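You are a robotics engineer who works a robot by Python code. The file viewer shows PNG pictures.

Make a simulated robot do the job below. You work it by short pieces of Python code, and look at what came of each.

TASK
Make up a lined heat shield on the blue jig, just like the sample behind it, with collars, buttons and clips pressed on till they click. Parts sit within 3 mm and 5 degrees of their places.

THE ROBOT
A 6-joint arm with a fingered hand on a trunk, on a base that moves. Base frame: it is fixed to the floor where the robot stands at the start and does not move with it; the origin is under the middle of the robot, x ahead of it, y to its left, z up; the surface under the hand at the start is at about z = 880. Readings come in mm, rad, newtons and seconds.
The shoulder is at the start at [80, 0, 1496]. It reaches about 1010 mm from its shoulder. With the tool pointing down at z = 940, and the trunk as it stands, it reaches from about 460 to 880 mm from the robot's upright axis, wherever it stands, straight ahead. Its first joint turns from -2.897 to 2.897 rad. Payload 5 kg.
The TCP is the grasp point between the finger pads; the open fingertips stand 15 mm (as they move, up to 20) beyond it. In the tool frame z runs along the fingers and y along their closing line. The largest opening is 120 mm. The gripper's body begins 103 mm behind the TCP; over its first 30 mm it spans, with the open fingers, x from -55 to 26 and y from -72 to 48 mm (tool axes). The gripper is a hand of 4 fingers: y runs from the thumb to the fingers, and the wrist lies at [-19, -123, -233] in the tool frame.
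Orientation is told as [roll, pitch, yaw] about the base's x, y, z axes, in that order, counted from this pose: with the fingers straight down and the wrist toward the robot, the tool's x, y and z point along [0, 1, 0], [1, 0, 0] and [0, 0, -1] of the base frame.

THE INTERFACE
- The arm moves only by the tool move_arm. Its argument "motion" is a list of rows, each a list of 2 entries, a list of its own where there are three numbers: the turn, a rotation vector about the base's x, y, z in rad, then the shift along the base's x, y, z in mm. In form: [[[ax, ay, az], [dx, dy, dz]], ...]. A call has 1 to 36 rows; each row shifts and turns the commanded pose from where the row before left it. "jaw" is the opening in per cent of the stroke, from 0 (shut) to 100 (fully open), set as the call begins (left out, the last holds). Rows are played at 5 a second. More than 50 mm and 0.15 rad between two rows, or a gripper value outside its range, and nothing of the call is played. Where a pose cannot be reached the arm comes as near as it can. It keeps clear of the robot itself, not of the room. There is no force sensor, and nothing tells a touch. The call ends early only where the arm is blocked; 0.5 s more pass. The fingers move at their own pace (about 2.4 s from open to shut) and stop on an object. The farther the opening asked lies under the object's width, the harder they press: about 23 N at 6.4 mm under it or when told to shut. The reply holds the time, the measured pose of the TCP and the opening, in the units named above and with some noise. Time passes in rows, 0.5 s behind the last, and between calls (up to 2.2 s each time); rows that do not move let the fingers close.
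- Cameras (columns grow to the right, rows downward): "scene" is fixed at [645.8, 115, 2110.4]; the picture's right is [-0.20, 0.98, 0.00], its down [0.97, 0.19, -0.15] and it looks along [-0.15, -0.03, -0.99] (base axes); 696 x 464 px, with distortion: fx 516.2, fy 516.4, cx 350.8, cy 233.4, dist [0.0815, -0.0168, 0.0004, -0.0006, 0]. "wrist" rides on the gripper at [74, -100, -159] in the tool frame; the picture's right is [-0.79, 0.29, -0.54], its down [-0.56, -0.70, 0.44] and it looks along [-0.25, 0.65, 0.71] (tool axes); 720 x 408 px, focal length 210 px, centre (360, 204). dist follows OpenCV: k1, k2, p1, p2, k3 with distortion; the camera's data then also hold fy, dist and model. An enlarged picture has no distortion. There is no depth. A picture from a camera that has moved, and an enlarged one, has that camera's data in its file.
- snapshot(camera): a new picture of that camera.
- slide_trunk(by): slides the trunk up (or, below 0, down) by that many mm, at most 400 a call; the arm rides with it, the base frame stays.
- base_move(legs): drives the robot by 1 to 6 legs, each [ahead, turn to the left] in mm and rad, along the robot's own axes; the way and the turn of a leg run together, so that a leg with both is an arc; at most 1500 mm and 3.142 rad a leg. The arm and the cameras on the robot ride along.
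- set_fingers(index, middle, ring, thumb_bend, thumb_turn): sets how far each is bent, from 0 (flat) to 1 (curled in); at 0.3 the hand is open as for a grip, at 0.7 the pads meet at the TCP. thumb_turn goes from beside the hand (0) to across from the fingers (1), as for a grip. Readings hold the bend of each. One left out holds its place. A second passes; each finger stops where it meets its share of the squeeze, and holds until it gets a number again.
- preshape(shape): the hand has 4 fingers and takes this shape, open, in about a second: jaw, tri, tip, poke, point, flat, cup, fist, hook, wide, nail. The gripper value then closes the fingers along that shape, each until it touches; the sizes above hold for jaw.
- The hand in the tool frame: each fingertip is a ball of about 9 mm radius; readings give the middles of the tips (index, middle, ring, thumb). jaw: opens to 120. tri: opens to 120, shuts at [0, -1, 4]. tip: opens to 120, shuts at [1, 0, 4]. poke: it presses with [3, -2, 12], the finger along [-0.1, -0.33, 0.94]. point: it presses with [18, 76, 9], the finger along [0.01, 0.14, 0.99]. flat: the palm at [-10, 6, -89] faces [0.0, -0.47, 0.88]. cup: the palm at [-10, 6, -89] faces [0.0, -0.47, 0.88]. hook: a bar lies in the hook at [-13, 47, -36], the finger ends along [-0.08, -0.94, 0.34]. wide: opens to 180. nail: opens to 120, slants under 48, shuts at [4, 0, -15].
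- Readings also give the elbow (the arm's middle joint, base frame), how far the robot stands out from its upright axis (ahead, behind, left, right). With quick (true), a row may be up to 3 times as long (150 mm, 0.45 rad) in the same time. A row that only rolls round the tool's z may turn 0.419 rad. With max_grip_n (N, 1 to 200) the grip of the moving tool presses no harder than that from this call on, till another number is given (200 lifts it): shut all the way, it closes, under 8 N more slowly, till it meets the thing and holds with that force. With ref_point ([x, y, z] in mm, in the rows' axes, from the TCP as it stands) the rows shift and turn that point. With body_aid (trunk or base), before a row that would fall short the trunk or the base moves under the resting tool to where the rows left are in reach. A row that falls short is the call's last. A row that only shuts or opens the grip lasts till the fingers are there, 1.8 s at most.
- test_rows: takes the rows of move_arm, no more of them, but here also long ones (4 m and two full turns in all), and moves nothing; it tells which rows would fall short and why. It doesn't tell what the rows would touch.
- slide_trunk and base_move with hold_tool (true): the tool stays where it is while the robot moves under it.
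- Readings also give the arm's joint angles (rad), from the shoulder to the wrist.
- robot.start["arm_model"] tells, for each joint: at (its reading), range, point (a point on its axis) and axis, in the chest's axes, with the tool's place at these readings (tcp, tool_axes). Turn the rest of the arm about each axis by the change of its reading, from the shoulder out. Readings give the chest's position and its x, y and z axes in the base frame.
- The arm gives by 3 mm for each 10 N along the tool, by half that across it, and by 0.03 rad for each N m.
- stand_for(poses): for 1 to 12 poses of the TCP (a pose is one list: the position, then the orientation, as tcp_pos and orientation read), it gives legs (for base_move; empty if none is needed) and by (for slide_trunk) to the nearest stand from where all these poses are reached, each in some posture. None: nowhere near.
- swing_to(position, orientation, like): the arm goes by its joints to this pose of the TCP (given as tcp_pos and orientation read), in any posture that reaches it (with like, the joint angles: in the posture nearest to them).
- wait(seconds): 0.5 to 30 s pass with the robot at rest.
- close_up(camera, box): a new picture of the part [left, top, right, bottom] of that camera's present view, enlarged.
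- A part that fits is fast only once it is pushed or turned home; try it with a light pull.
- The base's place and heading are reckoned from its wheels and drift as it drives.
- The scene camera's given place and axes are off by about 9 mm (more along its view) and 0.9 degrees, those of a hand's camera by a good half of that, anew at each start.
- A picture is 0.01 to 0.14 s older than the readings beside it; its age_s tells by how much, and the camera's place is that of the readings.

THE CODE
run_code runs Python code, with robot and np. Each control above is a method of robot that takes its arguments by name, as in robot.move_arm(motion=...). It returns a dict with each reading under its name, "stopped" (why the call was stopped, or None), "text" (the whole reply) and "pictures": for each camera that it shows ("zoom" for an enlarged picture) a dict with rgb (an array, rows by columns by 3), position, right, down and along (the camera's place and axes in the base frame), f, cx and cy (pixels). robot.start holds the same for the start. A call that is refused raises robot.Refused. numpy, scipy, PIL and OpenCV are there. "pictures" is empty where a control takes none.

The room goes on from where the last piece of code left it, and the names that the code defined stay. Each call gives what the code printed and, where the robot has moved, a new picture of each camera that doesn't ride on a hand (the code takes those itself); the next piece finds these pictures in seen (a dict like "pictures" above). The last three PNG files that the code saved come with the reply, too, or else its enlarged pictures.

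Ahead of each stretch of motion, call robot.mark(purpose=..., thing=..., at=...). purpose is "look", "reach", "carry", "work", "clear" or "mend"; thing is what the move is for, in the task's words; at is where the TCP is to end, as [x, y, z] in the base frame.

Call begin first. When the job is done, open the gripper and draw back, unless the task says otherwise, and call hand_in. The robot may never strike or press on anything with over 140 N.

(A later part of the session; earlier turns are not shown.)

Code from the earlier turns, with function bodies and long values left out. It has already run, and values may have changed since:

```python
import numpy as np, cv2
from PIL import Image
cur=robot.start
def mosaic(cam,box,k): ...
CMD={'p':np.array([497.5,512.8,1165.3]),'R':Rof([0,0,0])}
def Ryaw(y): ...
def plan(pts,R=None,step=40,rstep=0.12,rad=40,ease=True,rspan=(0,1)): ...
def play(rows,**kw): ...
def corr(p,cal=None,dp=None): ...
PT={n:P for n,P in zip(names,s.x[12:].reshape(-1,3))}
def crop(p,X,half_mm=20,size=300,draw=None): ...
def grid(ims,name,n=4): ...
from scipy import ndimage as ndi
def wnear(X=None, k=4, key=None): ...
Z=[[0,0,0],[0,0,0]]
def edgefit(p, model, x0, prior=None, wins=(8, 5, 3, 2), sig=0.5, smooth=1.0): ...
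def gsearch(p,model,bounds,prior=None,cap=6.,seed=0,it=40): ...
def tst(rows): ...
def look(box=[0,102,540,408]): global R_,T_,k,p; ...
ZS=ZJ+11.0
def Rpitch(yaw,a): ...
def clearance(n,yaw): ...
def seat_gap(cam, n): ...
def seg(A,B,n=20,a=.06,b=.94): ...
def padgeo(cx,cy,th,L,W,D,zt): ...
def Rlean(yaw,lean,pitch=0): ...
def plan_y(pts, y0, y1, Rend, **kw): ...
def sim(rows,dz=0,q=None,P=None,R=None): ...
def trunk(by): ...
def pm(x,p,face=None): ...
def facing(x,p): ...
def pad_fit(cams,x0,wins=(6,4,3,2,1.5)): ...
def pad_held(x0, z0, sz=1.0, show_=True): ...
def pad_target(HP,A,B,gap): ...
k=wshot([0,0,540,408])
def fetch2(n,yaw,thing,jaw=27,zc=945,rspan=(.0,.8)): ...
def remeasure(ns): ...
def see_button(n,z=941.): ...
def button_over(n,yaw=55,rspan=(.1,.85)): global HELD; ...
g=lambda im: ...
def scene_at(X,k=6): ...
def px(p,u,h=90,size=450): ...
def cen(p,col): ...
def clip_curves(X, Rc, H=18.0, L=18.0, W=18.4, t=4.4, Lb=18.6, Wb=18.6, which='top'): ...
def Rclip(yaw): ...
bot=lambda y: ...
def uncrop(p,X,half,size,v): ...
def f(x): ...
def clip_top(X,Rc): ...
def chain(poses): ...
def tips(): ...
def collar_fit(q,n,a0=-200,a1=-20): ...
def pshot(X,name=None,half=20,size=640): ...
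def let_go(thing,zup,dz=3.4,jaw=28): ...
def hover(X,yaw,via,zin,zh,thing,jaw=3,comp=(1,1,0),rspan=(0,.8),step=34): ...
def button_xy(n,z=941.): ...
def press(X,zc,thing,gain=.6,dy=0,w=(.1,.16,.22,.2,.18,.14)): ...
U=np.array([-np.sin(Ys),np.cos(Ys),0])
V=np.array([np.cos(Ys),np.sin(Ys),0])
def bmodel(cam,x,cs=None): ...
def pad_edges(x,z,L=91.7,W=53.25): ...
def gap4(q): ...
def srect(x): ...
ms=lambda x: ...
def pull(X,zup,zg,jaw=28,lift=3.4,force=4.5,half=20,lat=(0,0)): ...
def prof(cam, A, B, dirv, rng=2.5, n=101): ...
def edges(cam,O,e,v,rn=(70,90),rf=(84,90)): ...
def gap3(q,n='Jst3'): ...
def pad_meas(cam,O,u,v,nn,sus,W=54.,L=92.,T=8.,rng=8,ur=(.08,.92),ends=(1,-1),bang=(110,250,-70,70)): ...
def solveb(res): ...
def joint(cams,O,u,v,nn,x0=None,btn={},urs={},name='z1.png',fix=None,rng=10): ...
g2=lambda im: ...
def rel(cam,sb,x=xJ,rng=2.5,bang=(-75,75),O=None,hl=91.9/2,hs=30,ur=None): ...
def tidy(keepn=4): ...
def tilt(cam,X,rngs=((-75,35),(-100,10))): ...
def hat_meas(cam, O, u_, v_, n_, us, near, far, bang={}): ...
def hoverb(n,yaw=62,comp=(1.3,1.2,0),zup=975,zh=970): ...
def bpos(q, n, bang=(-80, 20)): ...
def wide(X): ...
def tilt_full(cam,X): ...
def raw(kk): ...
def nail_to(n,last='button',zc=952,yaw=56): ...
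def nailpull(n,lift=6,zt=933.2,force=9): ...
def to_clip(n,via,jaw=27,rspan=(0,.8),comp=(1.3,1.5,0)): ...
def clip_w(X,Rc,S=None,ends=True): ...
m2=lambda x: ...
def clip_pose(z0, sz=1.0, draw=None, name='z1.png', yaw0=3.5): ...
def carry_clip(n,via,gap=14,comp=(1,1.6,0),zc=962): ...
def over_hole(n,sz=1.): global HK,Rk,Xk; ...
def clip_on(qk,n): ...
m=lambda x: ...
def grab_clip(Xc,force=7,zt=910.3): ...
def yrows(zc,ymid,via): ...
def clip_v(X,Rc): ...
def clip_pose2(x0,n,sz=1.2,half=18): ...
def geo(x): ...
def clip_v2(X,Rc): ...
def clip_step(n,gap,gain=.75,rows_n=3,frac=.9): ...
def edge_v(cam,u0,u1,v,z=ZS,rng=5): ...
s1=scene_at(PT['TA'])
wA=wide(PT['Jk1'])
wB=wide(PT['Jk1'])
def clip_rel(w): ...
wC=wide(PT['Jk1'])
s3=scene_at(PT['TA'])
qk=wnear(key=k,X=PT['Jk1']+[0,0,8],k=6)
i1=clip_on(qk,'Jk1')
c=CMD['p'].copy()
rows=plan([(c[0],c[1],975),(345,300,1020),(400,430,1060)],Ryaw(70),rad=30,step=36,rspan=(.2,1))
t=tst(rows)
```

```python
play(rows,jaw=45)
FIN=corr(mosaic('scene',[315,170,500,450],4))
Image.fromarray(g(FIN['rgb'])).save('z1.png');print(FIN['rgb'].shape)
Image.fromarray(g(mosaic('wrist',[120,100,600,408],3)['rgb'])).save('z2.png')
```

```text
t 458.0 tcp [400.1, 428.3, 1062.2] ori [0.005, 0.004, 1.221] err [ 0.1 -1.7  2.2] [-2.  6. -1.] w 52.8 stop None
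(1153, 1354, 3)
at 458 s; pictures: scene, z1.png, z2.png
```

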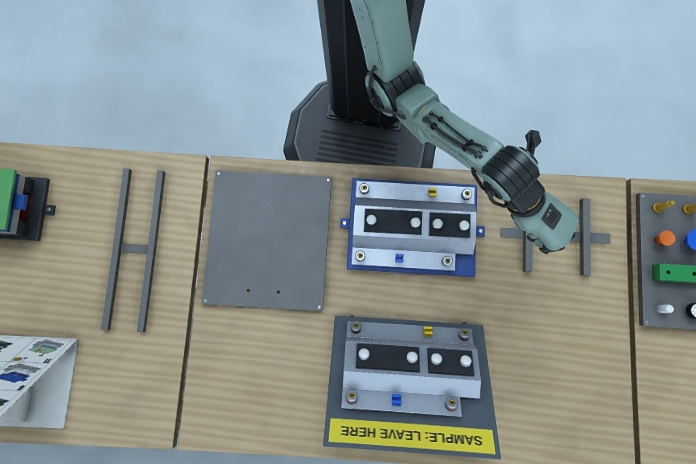

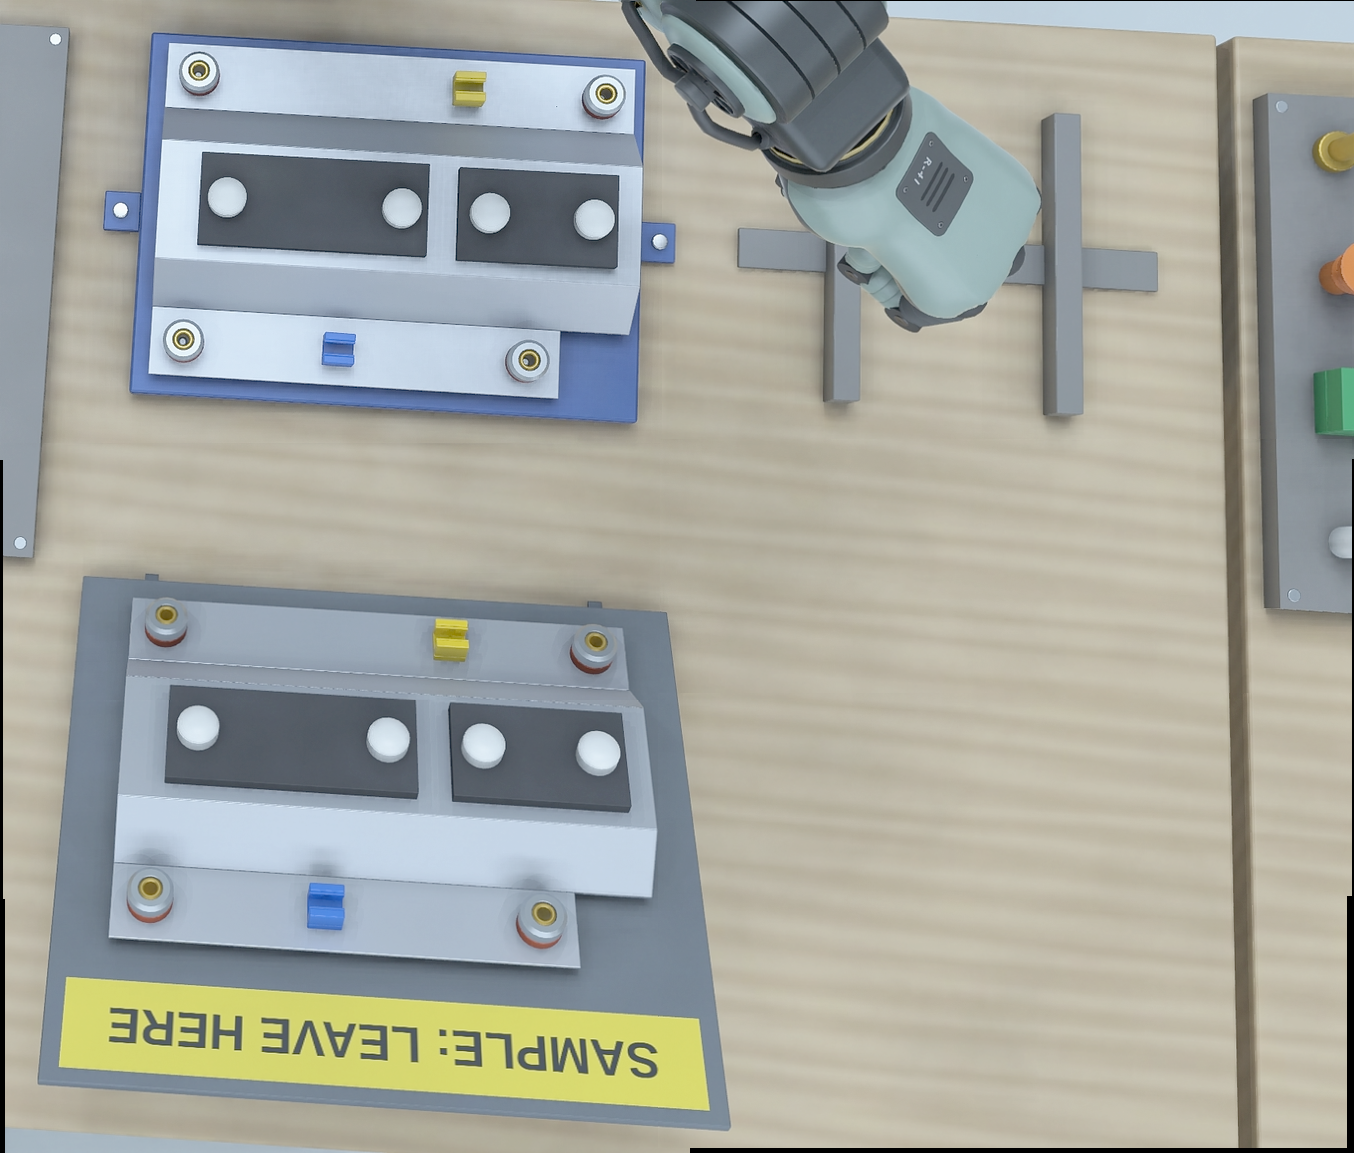

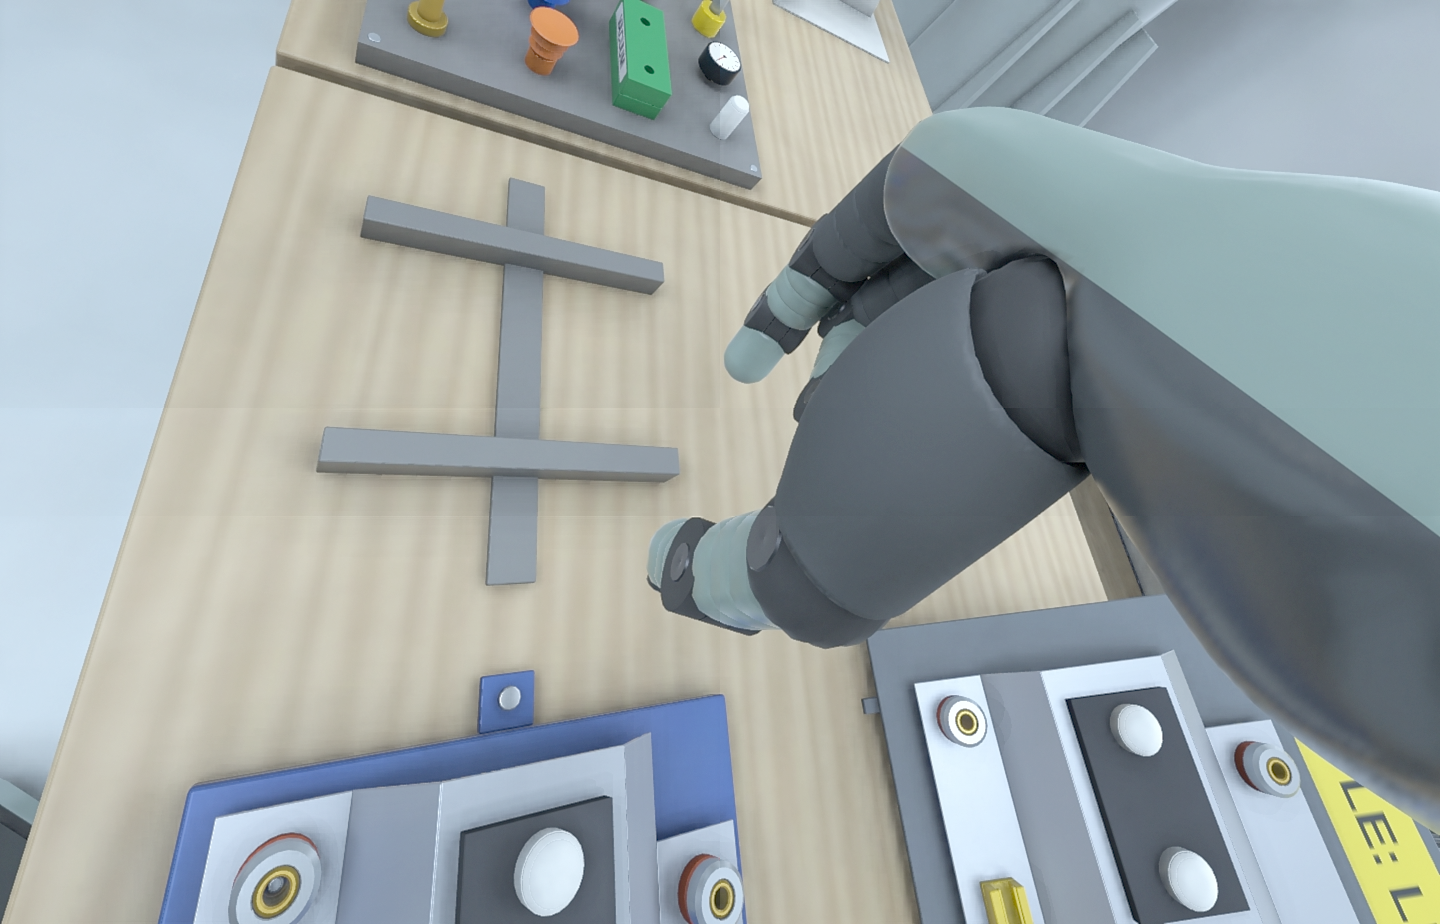

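```python
remeasure(['TA','TB','TC','TD'])
print({n:(PT['T'+n][:2]-PT['pin'+n][:2]).round(2) for n in 'ABCD'})
A_=np.array([PT[h][:2] for h in('h1','h3','h2','h4')]);B_=np.array([PT['pin'+n][:2] for n in 'ABCD'])
Uu,_,Vt=np.linalg.svd((A_-A_.mean(0)).T@(B_-B_.mean(0)));Rm=(Uu@Vt).T;nom=lambda n:Rm@(PT[n][:2]-A_.mean(0))+B_.mean(0)
for i in(1,2,3,4):
    x,ql,_=button_xy('Jst%d'%i,940.8);print('   button',i,'off its place',(x-nom('st%d'%i)).round(2))
for n,m_ in(('Jk1','k1'),('Jk2','k2')):
    sc_=scene_at(PT[n])
    def m(x):
        X=np.array([x[0],x[1],ZS+.4]);Rc=Rclip(x[2]);P=lambda u,v,w:X+Rc@np.array([u,v,w],float);S=lambda a,b,n=14:np.linspace(P(*a),P(*b),n)
        return [S((-7.8,8.9,15.2),(7.8,8.9,15.2)),S((-7.8,-9,.5),(7.8,-9,.5)),S((8.9,8,15.2),(8.9,4.5,15.2),7),S((8.9,-8,15.2),(8.9,-4.5,15.2),7),S((-9,-8,.5),(-9,8,.5))]
    x,_=gsearch(sc_,m,[(PT[n][0]-3,PT[n][0]+3),(PT[n][1]-3,PT[n][1]+3),(0,15)],it=20);x,ql,_=edgefit(sc_,m,x,wins=(.7,.5),sig=.15)
    print('clip',n,'off its place',(x[:2]-nom(m_)).round(2),'turn',round(x[2]-7.47,2),ql)
look([0,0,720,408]);qa=wnear(key=k,X=PT['TB'],k=6);qb=wnear(key=k,X=PT['TD'],k=6)
grid([crop(scene_at(PT['T'+n]),PT['T'+n]-[0,0,10],26,400) for n in 'ABCD'],'z1.png',4)
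for nm,O,L_ in(('short',(nom('st3')+nom('st4'))/2,91.9),('long',(nom('st1')+nom('st2'))/2,131.9)):
    cam=corr(mosaic('scene',[352,196,478,250],6))
    def m(x):
        a=np.radians(7.47+x[2]);u_=np.array([-np.sin(a),np.cos(a),0]);v_=np.array([np.cos(a),np.sin(a),0]);Q=np.r_[O+x[:2],939.3]
        return [seg(Q-u_*L_/2-v_*26.95,Q+u_*L_/2-v_*26.95,30),seg(Q-u_*L_/2+v_*26.95-[0,0,7.2],Q+u_*L_/2+v_*26.95-[0,0,7.2],30),seg(Q+u_*L_/2-v_*26.95,Q+u_*L_/2+v_*26.95,16)]
    x,_=gsearch(cam,m,[(-4,4),(-4,4),(-4,4)],it=20,cap=20);x,ql,_=edgefit(cam,m,x,wins=(.7,.5),sig=.15);print(nm,'pad off its place',x.round(2),ql)
```

```text
TA [349.24  71.41 924.45] [0.15 0.37 0.  ] 4.18 1.0
TB [318.35 309.43 924.45] [0.19 0.27 0.  ] 4.18 1.0
TC [507.86  92.05 924.45] [ 0.01 -0.    0.  ] 4.15 1.0
TD [482.13 290.43 924.45] [0.02 0.02 0.  ] 4.17 0.88
{'A': array([0.09, 0.39]), 'B': array([0.02, 0.49]), 'C': array([0.01, 0.36]), 'D': array([0.02, 0.45])}
button on Jst1 [0.11 1.51] 1.0
   button 1 off its place [-0.42  0.27]
button on Jst2 [0.66 1.81] 0.96
   button 2 off its place [-0.12  0.74]
button on Jst3 [0.44 2.16] 1.0
   button 3 off its place [-0.49  1.18]
button on Jst4 [-0.07  1.14] 0.96
   button 4 off its place [-0.14  0.89]
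clip Jk1 off its place [-0.71  1.11] turn 0.88 1.0
clip Jk2 off its place [-0.46  0.93] turn -1.1 1.0
reloc w180 ['scrR', 'TD'] [-1.28  0.05 -0.53  0.14  1.04  0.11] 0.7
short pad off its place [-0.77  0.03  0.27] 1.0
long pad off its place [-0.99  0.6   0.14] 1.0
at 458 s; pictures: z1.png
```

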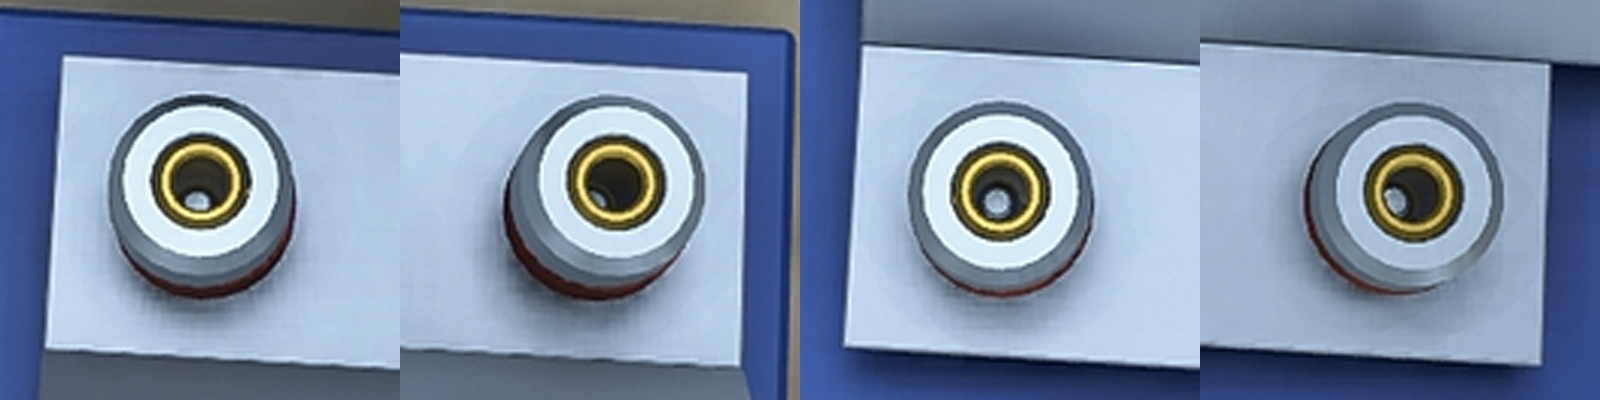

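Request:
hand_in()

```text
Handed in.
```

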